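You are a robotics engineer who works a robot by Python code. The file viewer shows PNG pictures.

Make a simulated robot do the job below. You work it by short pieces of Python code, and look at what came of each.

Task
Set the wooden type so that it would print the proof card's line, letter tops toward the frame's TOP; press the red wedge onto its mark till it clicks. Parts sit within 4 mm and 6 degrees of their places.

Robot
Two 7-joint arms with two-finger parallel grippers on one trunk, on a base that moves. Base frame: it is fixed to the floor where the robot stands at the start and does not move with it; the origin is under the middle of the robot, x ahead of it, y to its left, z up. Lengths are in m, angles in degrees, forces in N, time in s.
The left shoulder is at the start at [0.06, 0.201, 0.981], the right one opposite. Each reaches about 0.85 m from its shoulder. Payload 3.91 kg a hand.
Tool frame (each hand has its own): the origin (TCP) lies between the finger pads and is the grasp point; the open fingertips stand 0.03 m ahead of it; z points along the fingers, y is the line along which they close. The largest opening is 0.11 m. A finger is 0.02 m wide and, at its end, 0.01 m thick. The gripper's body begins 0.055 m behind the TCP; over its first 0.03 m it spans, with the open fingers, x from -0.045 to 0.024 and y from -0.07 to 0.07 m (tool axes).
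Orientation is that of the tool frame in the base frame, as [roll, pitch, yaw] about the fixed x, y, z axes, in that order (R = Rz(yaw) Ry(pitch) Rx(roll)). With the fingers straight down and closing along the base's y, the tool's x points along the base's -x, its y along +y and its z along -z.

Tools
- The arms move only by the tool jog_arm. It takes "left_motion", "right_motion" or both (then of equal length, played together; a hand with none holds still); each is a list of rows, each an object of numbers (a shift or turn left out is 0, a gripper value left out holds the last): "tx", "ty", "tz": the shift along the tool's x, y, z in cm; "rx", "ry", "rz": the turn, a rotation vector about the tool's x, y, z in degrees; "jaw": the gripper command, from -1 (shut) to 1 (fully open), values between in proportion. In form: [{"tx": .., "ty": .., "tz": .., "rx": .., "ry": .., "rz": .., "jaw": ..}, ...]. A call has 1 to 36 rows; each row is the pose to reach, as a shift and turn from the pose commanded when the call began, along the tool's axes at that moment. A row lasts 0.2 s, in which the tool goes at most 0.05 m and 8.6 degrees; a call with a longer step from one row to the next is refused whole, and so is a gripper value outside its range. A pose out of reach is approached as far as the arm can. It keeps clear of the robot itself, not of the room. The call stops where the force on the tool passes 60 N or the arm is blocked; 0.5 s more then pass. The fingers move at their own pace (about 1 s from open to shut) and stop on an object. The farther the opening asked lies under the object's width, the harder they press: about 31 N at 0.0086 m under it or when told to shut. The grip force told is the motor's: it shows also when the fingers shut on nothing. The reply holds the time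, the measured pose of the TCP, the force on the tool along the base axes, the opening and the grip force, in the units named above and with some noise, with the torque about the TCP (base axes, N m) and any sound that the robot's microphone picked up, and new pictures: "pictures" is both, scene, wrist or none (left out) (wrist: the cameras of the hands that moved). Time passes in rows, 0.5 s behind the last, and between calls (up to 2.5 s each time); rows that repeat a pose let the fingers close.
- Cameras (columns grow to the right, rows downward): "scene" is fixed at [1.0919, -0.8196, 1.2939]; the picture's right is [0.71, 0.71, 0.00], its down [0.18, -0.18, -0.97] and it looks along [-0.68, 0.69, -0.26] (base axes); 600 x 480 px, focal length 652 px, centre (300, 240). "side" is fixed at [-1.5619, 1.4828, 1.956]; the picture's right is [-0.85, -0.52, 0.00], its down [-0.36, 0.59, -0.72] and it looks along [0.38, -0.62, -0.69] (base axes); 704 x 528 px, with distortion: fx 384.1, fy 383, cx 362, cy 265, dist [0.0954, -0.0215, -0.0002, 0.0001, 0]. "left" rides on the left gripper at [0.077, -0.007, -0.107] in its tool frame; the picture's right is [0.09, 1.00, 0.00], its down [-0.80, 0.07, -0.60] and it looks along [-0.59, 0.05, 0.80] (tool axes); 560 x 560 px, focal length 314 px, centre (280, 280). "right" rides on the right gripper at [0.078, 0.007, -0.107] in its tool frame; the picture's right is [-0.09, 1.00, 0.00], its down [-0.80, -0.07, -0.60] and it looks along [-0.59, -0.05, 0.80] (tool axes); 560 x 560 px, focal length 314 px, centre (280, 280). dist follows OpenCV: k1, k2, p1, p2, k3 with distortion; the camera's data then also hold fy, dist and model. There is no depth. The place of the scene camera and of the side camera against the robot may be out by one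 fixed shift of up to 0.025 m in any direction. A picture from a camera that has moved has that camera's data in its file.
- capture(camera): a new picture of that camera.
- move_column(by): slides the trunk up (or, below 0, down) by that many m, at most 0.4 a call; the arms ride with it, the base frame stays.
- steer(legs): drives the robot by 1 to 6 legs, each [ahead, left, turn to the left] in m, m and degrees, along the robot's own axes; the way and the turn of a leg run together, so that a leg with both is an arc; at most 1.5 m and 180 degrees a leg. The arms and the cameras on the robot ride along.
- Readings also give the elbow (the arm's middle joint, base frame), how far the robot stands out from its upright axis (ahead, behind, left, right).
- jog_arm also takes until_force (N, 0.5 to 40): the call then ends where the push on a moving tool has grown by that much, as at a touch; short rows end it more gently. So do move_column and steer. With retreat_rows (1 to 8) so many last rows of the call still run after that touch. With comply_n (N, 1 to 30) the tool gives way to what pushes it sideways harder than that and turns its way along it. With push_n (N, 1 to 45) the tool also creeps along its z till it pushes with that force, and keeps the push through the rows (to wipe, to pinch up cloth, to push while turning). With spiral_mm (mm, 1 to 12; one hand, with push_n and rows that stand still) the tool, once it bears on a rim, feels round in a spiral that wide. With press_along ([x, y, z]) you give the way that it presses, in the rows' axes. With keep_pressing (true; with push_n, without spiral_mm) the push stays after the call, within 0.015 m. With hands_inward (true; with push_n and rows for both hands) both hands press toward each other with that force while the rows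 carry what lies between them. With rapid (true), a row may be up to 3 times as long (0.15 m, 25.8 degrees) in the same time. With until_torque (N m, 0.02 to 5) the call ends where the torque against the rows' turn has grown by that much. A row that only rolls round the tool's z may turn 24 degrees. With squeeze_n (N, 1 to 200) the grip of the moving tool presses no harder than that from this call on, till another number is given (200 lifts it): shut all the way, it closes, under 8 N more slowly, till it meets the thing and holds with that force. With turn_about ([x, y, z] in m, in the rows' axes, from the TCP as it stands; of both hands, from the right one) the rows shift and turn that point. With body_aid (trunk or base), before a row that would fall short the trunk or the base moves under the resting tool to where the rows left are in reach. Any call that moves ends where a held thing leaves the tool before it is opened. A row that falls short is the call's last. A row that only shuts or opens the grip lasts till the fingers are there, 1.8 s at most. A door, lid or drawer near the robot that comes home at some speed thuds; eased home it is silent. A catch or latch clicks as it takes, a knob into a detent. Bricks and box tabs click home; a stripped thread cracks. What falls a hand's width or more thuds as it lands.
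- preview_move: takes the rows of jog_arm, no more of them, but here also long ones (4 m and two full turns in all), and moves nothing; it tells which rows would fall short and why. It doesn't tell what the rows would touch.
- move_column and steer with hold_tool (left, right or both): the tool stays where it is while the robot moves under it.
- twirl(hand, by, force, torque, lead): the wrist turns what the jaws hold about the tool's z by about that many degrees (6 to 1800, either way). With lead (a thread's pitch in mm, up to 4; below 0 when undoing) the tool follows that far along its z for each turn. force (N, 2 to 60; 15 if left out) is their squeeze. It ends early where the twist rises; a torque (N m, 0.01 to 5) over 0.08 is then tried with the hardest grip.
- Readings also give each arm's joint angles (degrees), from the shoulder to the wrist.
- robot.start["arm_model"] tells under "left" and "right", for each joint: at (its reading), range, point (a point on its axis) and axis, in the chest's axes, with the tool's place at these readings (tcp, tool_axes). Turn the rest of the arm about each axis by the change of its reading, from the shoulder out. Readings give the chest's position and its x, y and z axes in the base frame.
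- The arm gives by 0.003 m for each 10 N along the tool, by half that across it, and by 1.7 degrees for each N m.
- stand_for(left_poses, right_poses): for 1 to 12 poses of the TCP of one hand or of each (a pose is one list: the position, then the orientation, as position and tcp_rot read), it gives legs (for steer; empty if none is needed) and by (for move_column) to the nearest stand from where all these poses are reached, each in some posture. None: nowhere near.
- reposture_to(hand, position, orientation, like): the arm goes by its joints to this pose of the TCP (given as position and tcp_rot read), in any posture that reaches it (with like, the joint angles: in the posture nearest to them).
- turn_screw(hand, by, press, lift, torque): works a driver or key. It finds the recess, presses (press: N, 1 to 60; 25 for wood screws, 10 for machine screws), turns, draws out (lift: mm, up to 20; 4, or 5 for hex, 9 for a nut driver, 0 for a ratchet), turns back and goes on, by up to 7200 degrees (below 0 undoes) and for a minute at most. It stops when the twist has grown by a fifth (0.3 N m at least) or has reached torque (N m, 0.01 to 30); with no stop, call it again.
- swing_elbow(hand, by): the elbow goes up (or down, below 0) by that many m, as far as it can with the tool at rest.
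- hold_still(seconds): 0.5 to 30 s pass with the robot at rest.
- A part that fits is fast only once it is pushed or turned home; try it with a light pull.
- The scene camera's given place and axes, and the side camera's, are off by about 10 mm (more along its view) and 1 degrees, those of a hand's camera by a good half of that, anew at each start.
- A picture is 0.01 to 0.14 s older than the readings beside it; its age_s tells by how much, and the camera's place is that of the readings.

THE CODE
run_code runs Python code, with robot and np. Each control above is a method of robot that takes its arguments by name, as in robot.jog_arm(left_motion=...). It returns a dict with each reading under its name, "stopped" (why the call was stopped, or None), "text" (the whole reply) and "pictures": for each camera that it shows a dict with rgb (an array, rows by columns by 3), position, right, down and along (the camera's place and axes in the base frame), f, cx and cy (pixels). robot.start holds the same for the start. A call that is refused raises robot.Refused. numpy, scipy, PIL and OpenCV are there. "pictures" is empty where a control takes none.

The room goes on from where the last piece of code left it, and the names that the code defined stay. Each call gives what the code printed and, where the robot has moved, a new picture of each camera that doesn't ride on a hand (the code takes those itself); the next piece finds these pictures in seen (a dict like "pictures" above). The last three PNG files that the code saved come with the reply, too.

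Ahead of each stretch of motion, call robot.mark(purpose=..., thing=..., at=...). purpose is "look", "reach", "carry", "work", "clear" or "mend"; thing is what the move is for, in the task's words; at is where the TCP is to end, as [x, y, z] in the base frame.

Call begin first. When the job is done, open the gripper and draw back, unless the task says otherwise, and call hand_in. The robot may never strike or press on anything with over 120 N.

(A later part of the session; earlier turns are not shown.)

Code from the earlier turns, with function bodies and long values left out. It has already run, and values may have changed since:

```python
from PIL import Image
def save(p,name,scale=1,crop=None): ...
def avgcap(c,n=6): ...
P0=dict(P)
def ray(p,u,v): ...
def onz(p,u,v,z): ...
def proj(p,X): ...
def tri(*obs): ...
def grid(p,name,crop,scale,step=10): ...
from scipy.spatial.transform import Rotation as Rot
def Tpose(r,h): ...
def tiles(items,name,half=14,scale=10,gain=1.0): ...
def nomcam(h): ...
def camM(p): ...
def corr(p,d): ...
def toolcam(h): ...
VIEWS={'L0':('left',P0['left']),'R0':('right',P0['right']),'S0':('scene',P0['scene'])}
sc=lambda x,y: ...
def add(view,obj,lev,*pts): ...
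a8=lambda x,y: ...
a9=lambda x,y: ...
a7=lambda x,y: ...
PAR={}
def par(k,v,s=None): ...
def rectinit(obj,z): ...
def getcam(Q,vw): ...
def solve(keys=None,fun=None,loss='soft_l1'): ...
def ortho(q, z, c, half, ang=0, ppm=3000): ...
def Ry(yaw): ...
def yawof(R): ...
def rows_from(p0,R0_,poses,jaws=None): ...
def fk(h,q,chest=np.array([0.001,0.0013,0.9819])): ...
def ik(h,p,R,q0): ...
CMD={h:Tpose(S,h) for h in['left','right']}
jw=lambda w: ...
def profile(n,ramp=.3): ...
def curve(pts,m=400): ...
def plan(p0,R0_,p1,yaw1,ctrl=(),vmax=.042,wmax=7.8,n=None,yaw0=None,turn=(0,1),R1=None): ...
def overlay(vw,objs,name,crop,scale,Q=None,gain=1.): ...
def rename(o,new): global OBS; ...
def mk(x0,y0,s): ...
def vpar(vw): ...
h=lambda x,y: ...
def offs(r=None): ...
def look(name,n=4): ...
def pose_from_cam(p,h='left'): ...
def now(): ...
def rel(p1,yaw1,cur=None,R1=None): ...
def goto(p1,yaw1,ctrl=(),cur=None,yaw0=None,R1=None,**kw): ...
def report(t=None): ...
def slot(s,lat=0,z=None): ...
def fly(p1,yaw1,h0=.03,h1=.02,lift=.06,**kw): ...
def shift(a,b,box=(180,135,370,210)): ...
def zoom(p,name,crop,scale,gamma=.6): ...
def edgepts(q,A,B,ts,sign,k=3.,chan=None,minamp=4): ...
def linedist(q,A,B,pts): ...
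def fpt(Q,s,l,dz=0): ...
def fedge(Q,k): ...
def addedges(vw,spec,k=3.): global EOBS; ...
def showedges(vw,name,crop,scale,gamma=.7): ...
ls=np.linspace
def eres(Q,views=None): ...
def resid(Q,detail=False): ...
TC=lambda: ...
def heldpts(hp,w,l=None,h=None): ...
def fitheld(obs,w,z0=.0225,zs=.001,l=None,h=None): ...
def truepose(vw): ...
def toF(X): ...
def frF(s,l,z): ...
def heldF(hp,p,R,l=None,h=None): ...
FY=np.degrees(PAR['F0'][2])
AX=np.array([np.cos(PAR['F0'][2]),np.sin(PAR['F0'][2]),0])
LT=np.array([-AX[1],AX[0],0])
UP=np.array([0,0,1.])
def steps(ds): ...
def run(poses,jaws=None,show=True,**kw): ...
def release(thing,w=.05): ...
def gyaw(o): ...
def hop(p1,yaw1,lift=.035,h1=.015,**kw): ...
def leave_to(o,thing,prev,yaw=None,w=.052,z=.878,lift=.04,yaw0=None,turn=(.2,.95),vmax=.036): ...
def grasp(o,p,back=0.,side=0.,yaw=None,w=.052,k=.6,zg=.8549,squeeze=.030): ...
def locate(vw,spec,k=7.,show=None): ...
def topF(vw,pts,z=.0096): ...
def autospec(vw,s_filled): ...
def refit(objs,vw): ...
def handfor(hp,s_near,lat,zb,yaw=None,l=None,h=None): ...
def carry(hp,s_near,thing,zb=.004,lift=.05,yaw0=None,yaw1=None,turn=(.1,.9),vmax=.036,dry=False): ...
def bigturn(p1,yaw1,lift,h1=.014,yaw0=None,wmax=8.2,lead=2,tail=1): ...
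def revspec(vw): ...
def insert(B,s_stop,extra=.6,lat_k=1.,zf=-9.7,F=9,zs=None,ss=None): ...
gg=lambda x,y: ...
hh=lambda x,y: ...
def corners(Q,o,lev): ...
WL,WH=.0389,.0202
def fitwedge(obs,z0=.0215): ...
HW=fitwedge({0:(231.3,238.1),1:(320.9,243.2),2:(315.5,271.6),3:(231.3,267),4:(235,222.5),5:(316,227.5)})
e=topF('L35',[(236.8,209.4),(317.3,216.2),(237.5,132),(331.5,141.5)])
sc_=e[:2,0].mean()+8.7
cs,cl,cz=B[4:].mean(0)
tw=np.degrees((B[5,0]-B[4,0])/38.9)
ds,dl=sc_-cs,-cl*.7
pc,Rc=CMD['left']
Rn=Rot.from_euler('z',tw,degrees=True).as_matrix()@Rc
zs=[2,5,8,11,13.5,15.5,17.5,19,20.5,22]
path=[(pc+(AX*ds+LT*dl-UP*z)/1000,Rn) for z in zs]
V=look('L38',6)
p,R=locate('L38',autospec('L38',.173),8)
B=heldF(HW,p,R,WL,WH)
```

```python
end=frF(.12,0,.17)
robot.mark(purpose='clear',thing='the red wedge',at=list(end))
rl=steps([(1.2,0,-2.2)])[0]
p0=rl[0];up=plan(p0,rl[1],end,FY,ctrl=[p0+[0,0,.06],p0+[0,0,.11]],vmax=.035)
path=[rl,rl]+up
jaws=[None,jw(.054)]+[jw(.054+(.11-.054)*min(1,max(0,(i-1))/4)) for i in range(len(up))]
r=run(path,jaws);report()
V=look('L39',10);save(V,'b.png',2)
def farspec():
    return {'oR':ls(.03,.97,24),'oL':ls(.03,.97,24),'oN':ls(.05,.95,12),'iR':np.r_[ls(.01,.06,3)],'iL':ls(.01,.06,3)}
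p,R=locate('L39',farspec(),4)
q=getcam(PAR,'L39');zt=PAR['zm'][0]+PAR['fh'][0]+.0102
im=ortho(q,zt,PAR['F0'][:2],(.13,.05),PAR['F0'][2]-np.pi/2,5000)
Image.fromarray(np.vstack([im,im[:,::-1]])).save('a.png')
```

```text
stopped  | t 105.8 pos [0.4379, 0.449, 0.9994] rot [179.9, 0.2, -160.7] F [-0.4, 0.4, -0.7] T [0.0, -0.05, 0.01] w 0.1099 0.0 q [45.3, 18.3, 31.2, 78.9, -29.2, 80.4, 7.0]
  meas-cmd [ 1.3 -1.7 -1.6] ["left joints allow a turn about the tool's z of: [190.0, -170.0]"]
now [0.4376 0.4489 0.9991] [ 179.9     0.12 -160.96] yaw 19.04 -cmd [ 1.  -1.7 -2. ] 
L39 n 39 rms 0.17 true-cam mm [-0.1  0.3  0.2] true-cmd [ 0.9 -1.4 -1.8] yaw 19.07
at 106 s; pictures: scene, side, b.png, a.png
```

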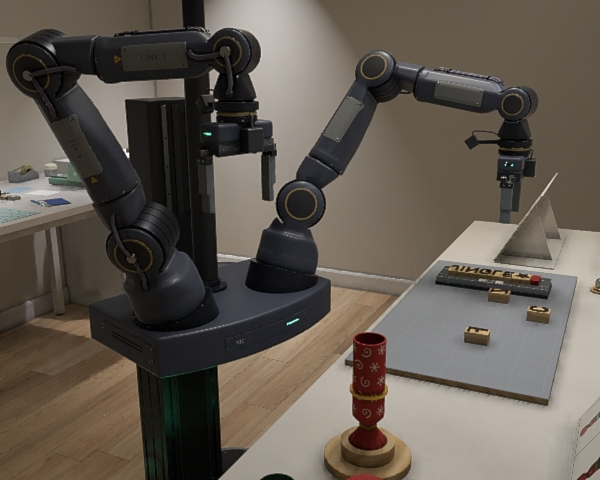

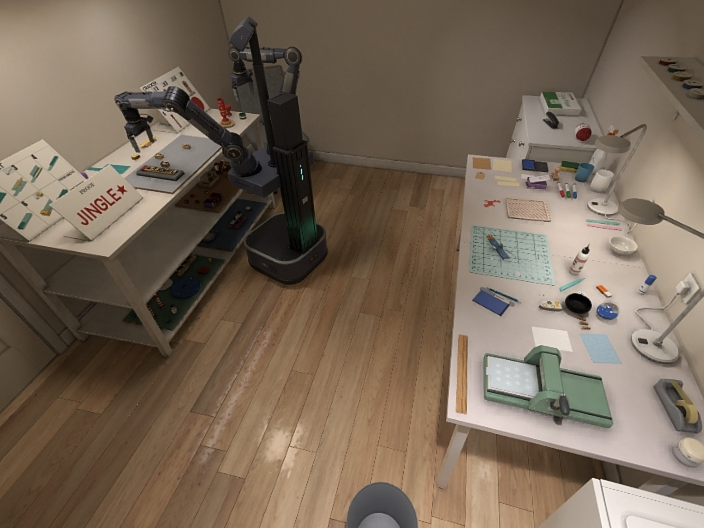

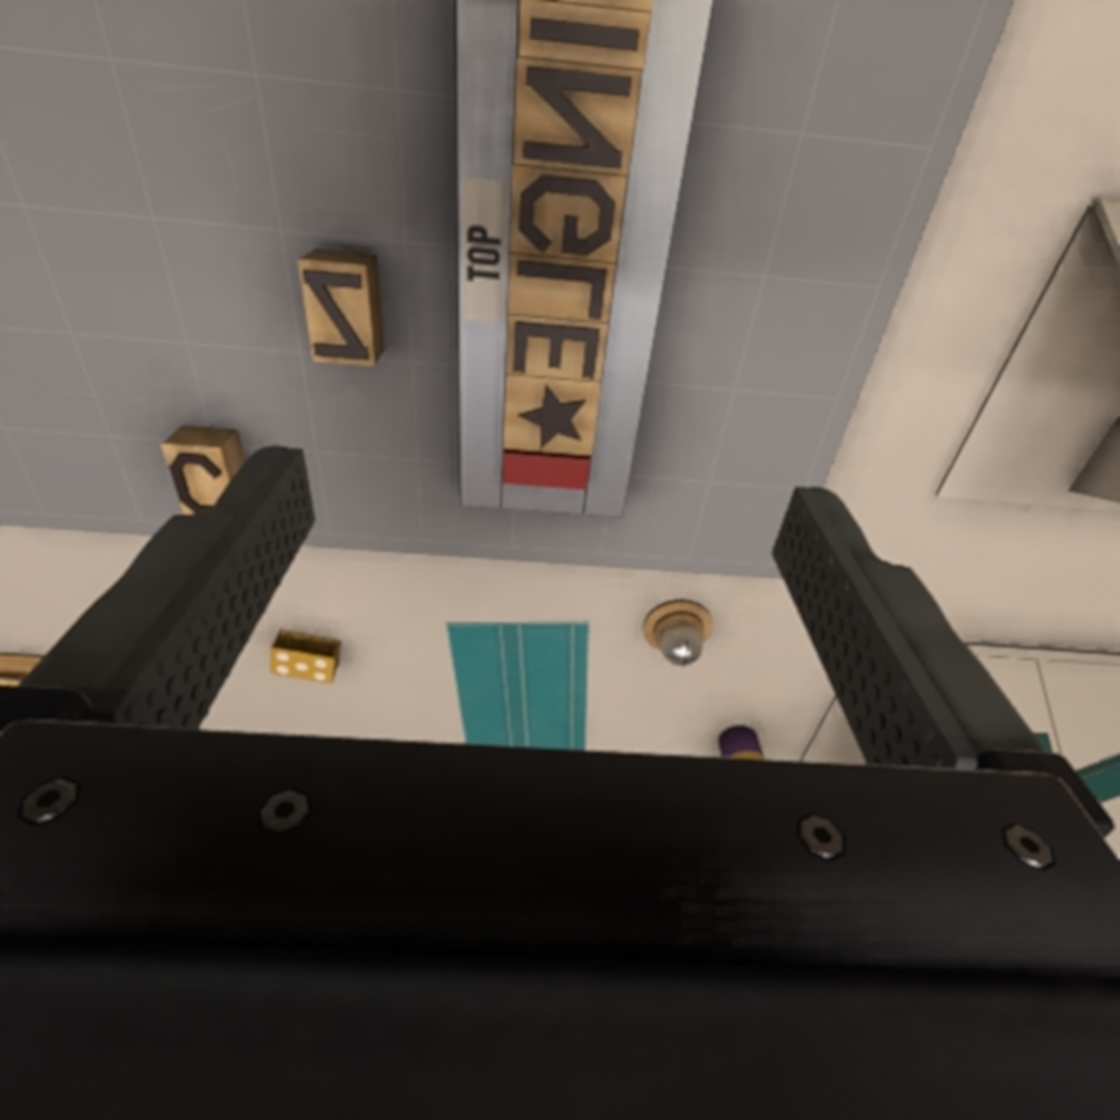

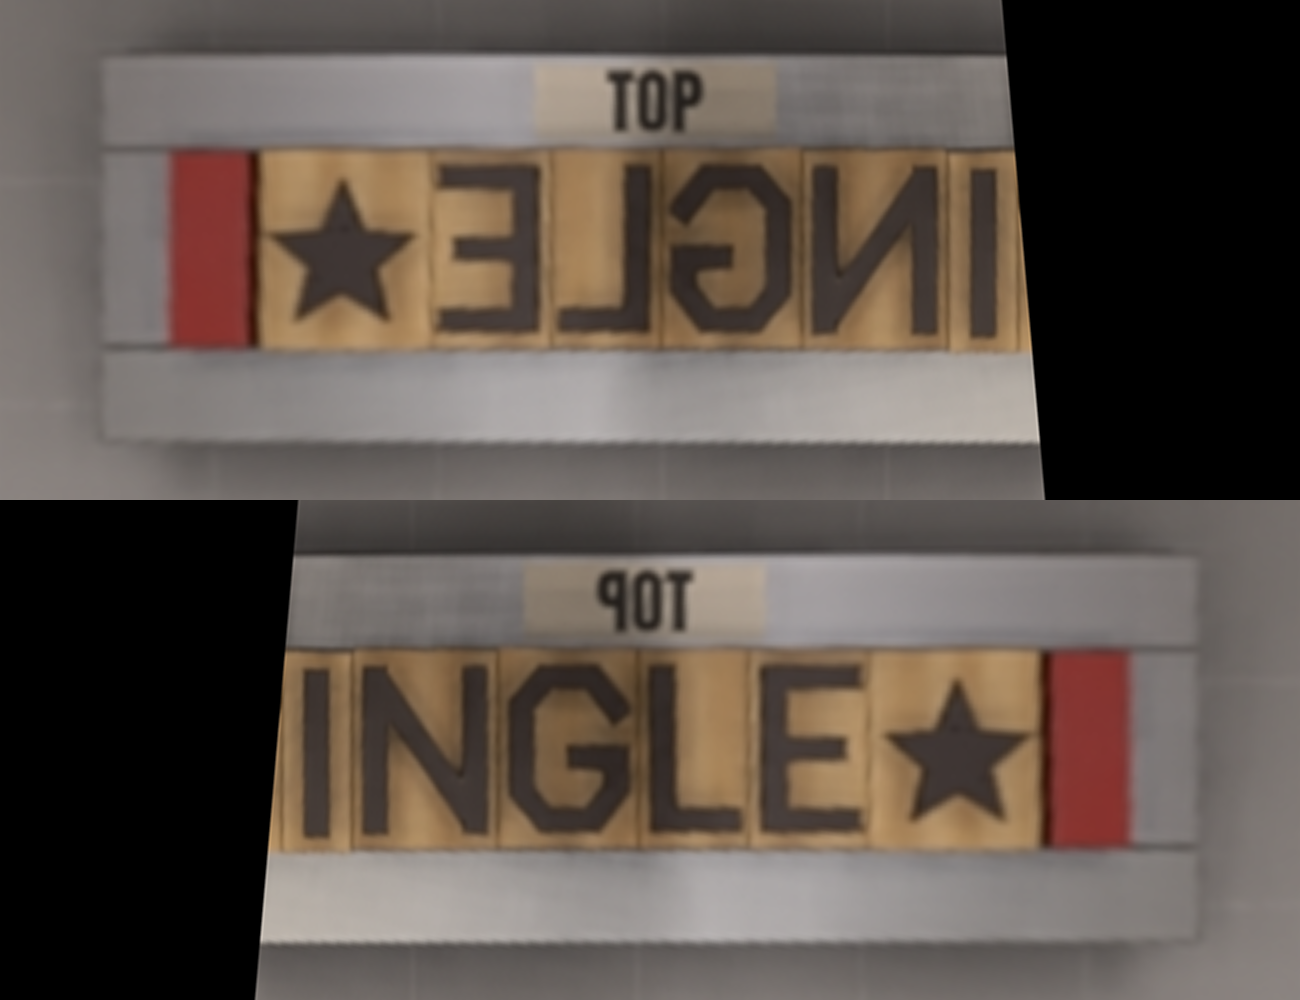

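```python
VIEWS['S2']=('scene',avgcap('scene',10));VIEWS['S2'][1]
overlay('S2',['F','C','Z'],'a.png',(425,250,565,350),10)
d=np.abs(VIEWS['S2'][1]['rgb'].astype(int)-P0['scene']['rgb']).max(2)
Image.fromarray(np.clip(d*3,0,255).astype(np.uint8)).crop((280,160,600,480)).resize((960,960)).save('b.png')
q=getcam(PAR,'L20');im=ortho(q,zt,PAR['F0'][:2],(.13,.05),PAR['F0'][2]-np.pi/2,5000);Image.fromarray(im[:,::-1]).save('c.png')
```

```text
at 106 s; pictures: a.png, b.png, c.png
```

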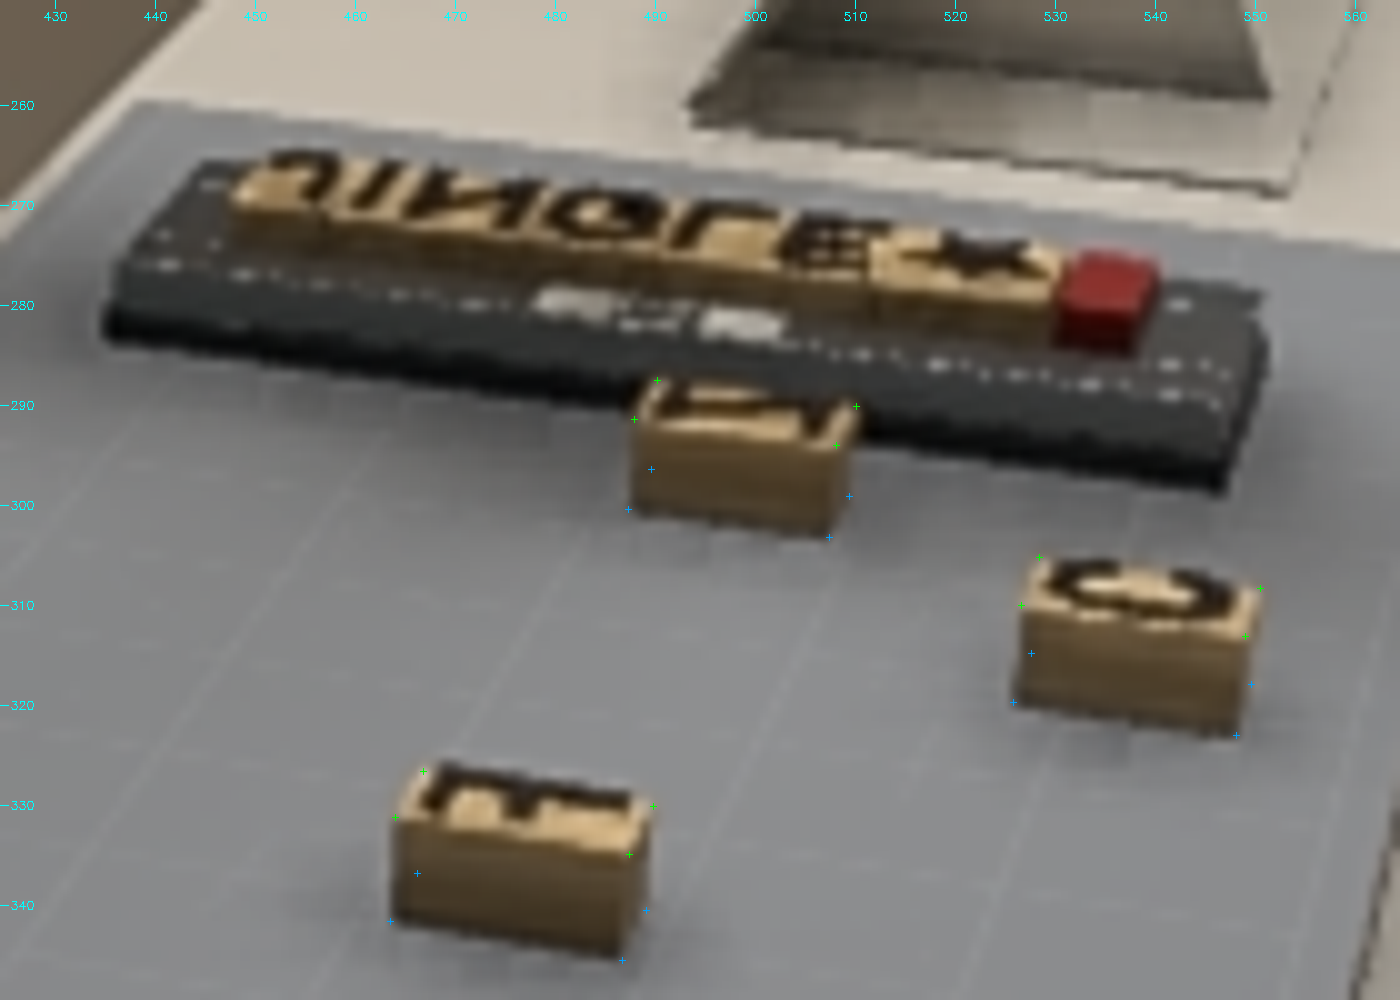

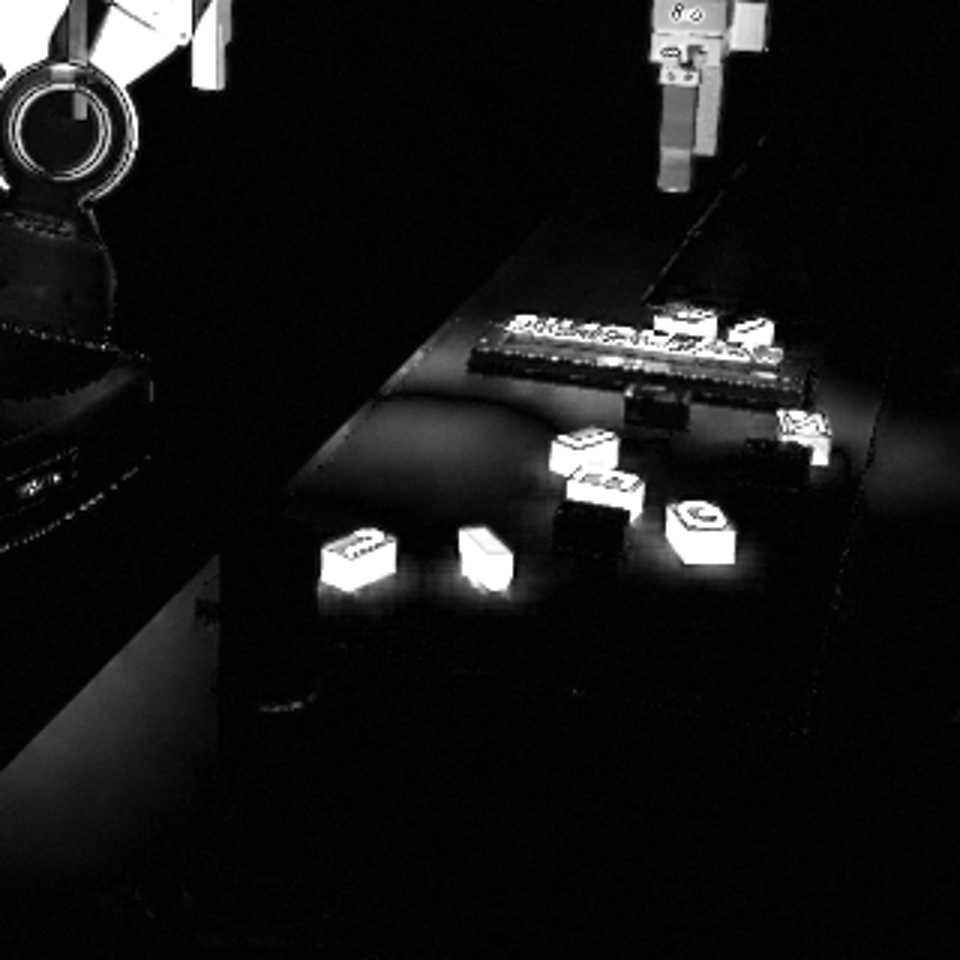

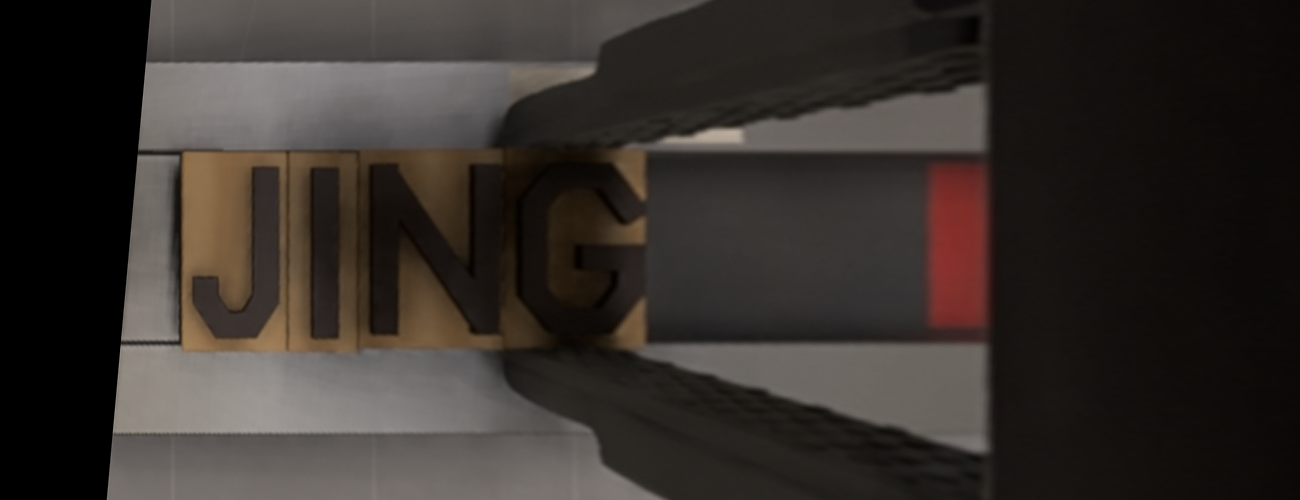

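Request:
hand_in()

```text
Handed in.
```

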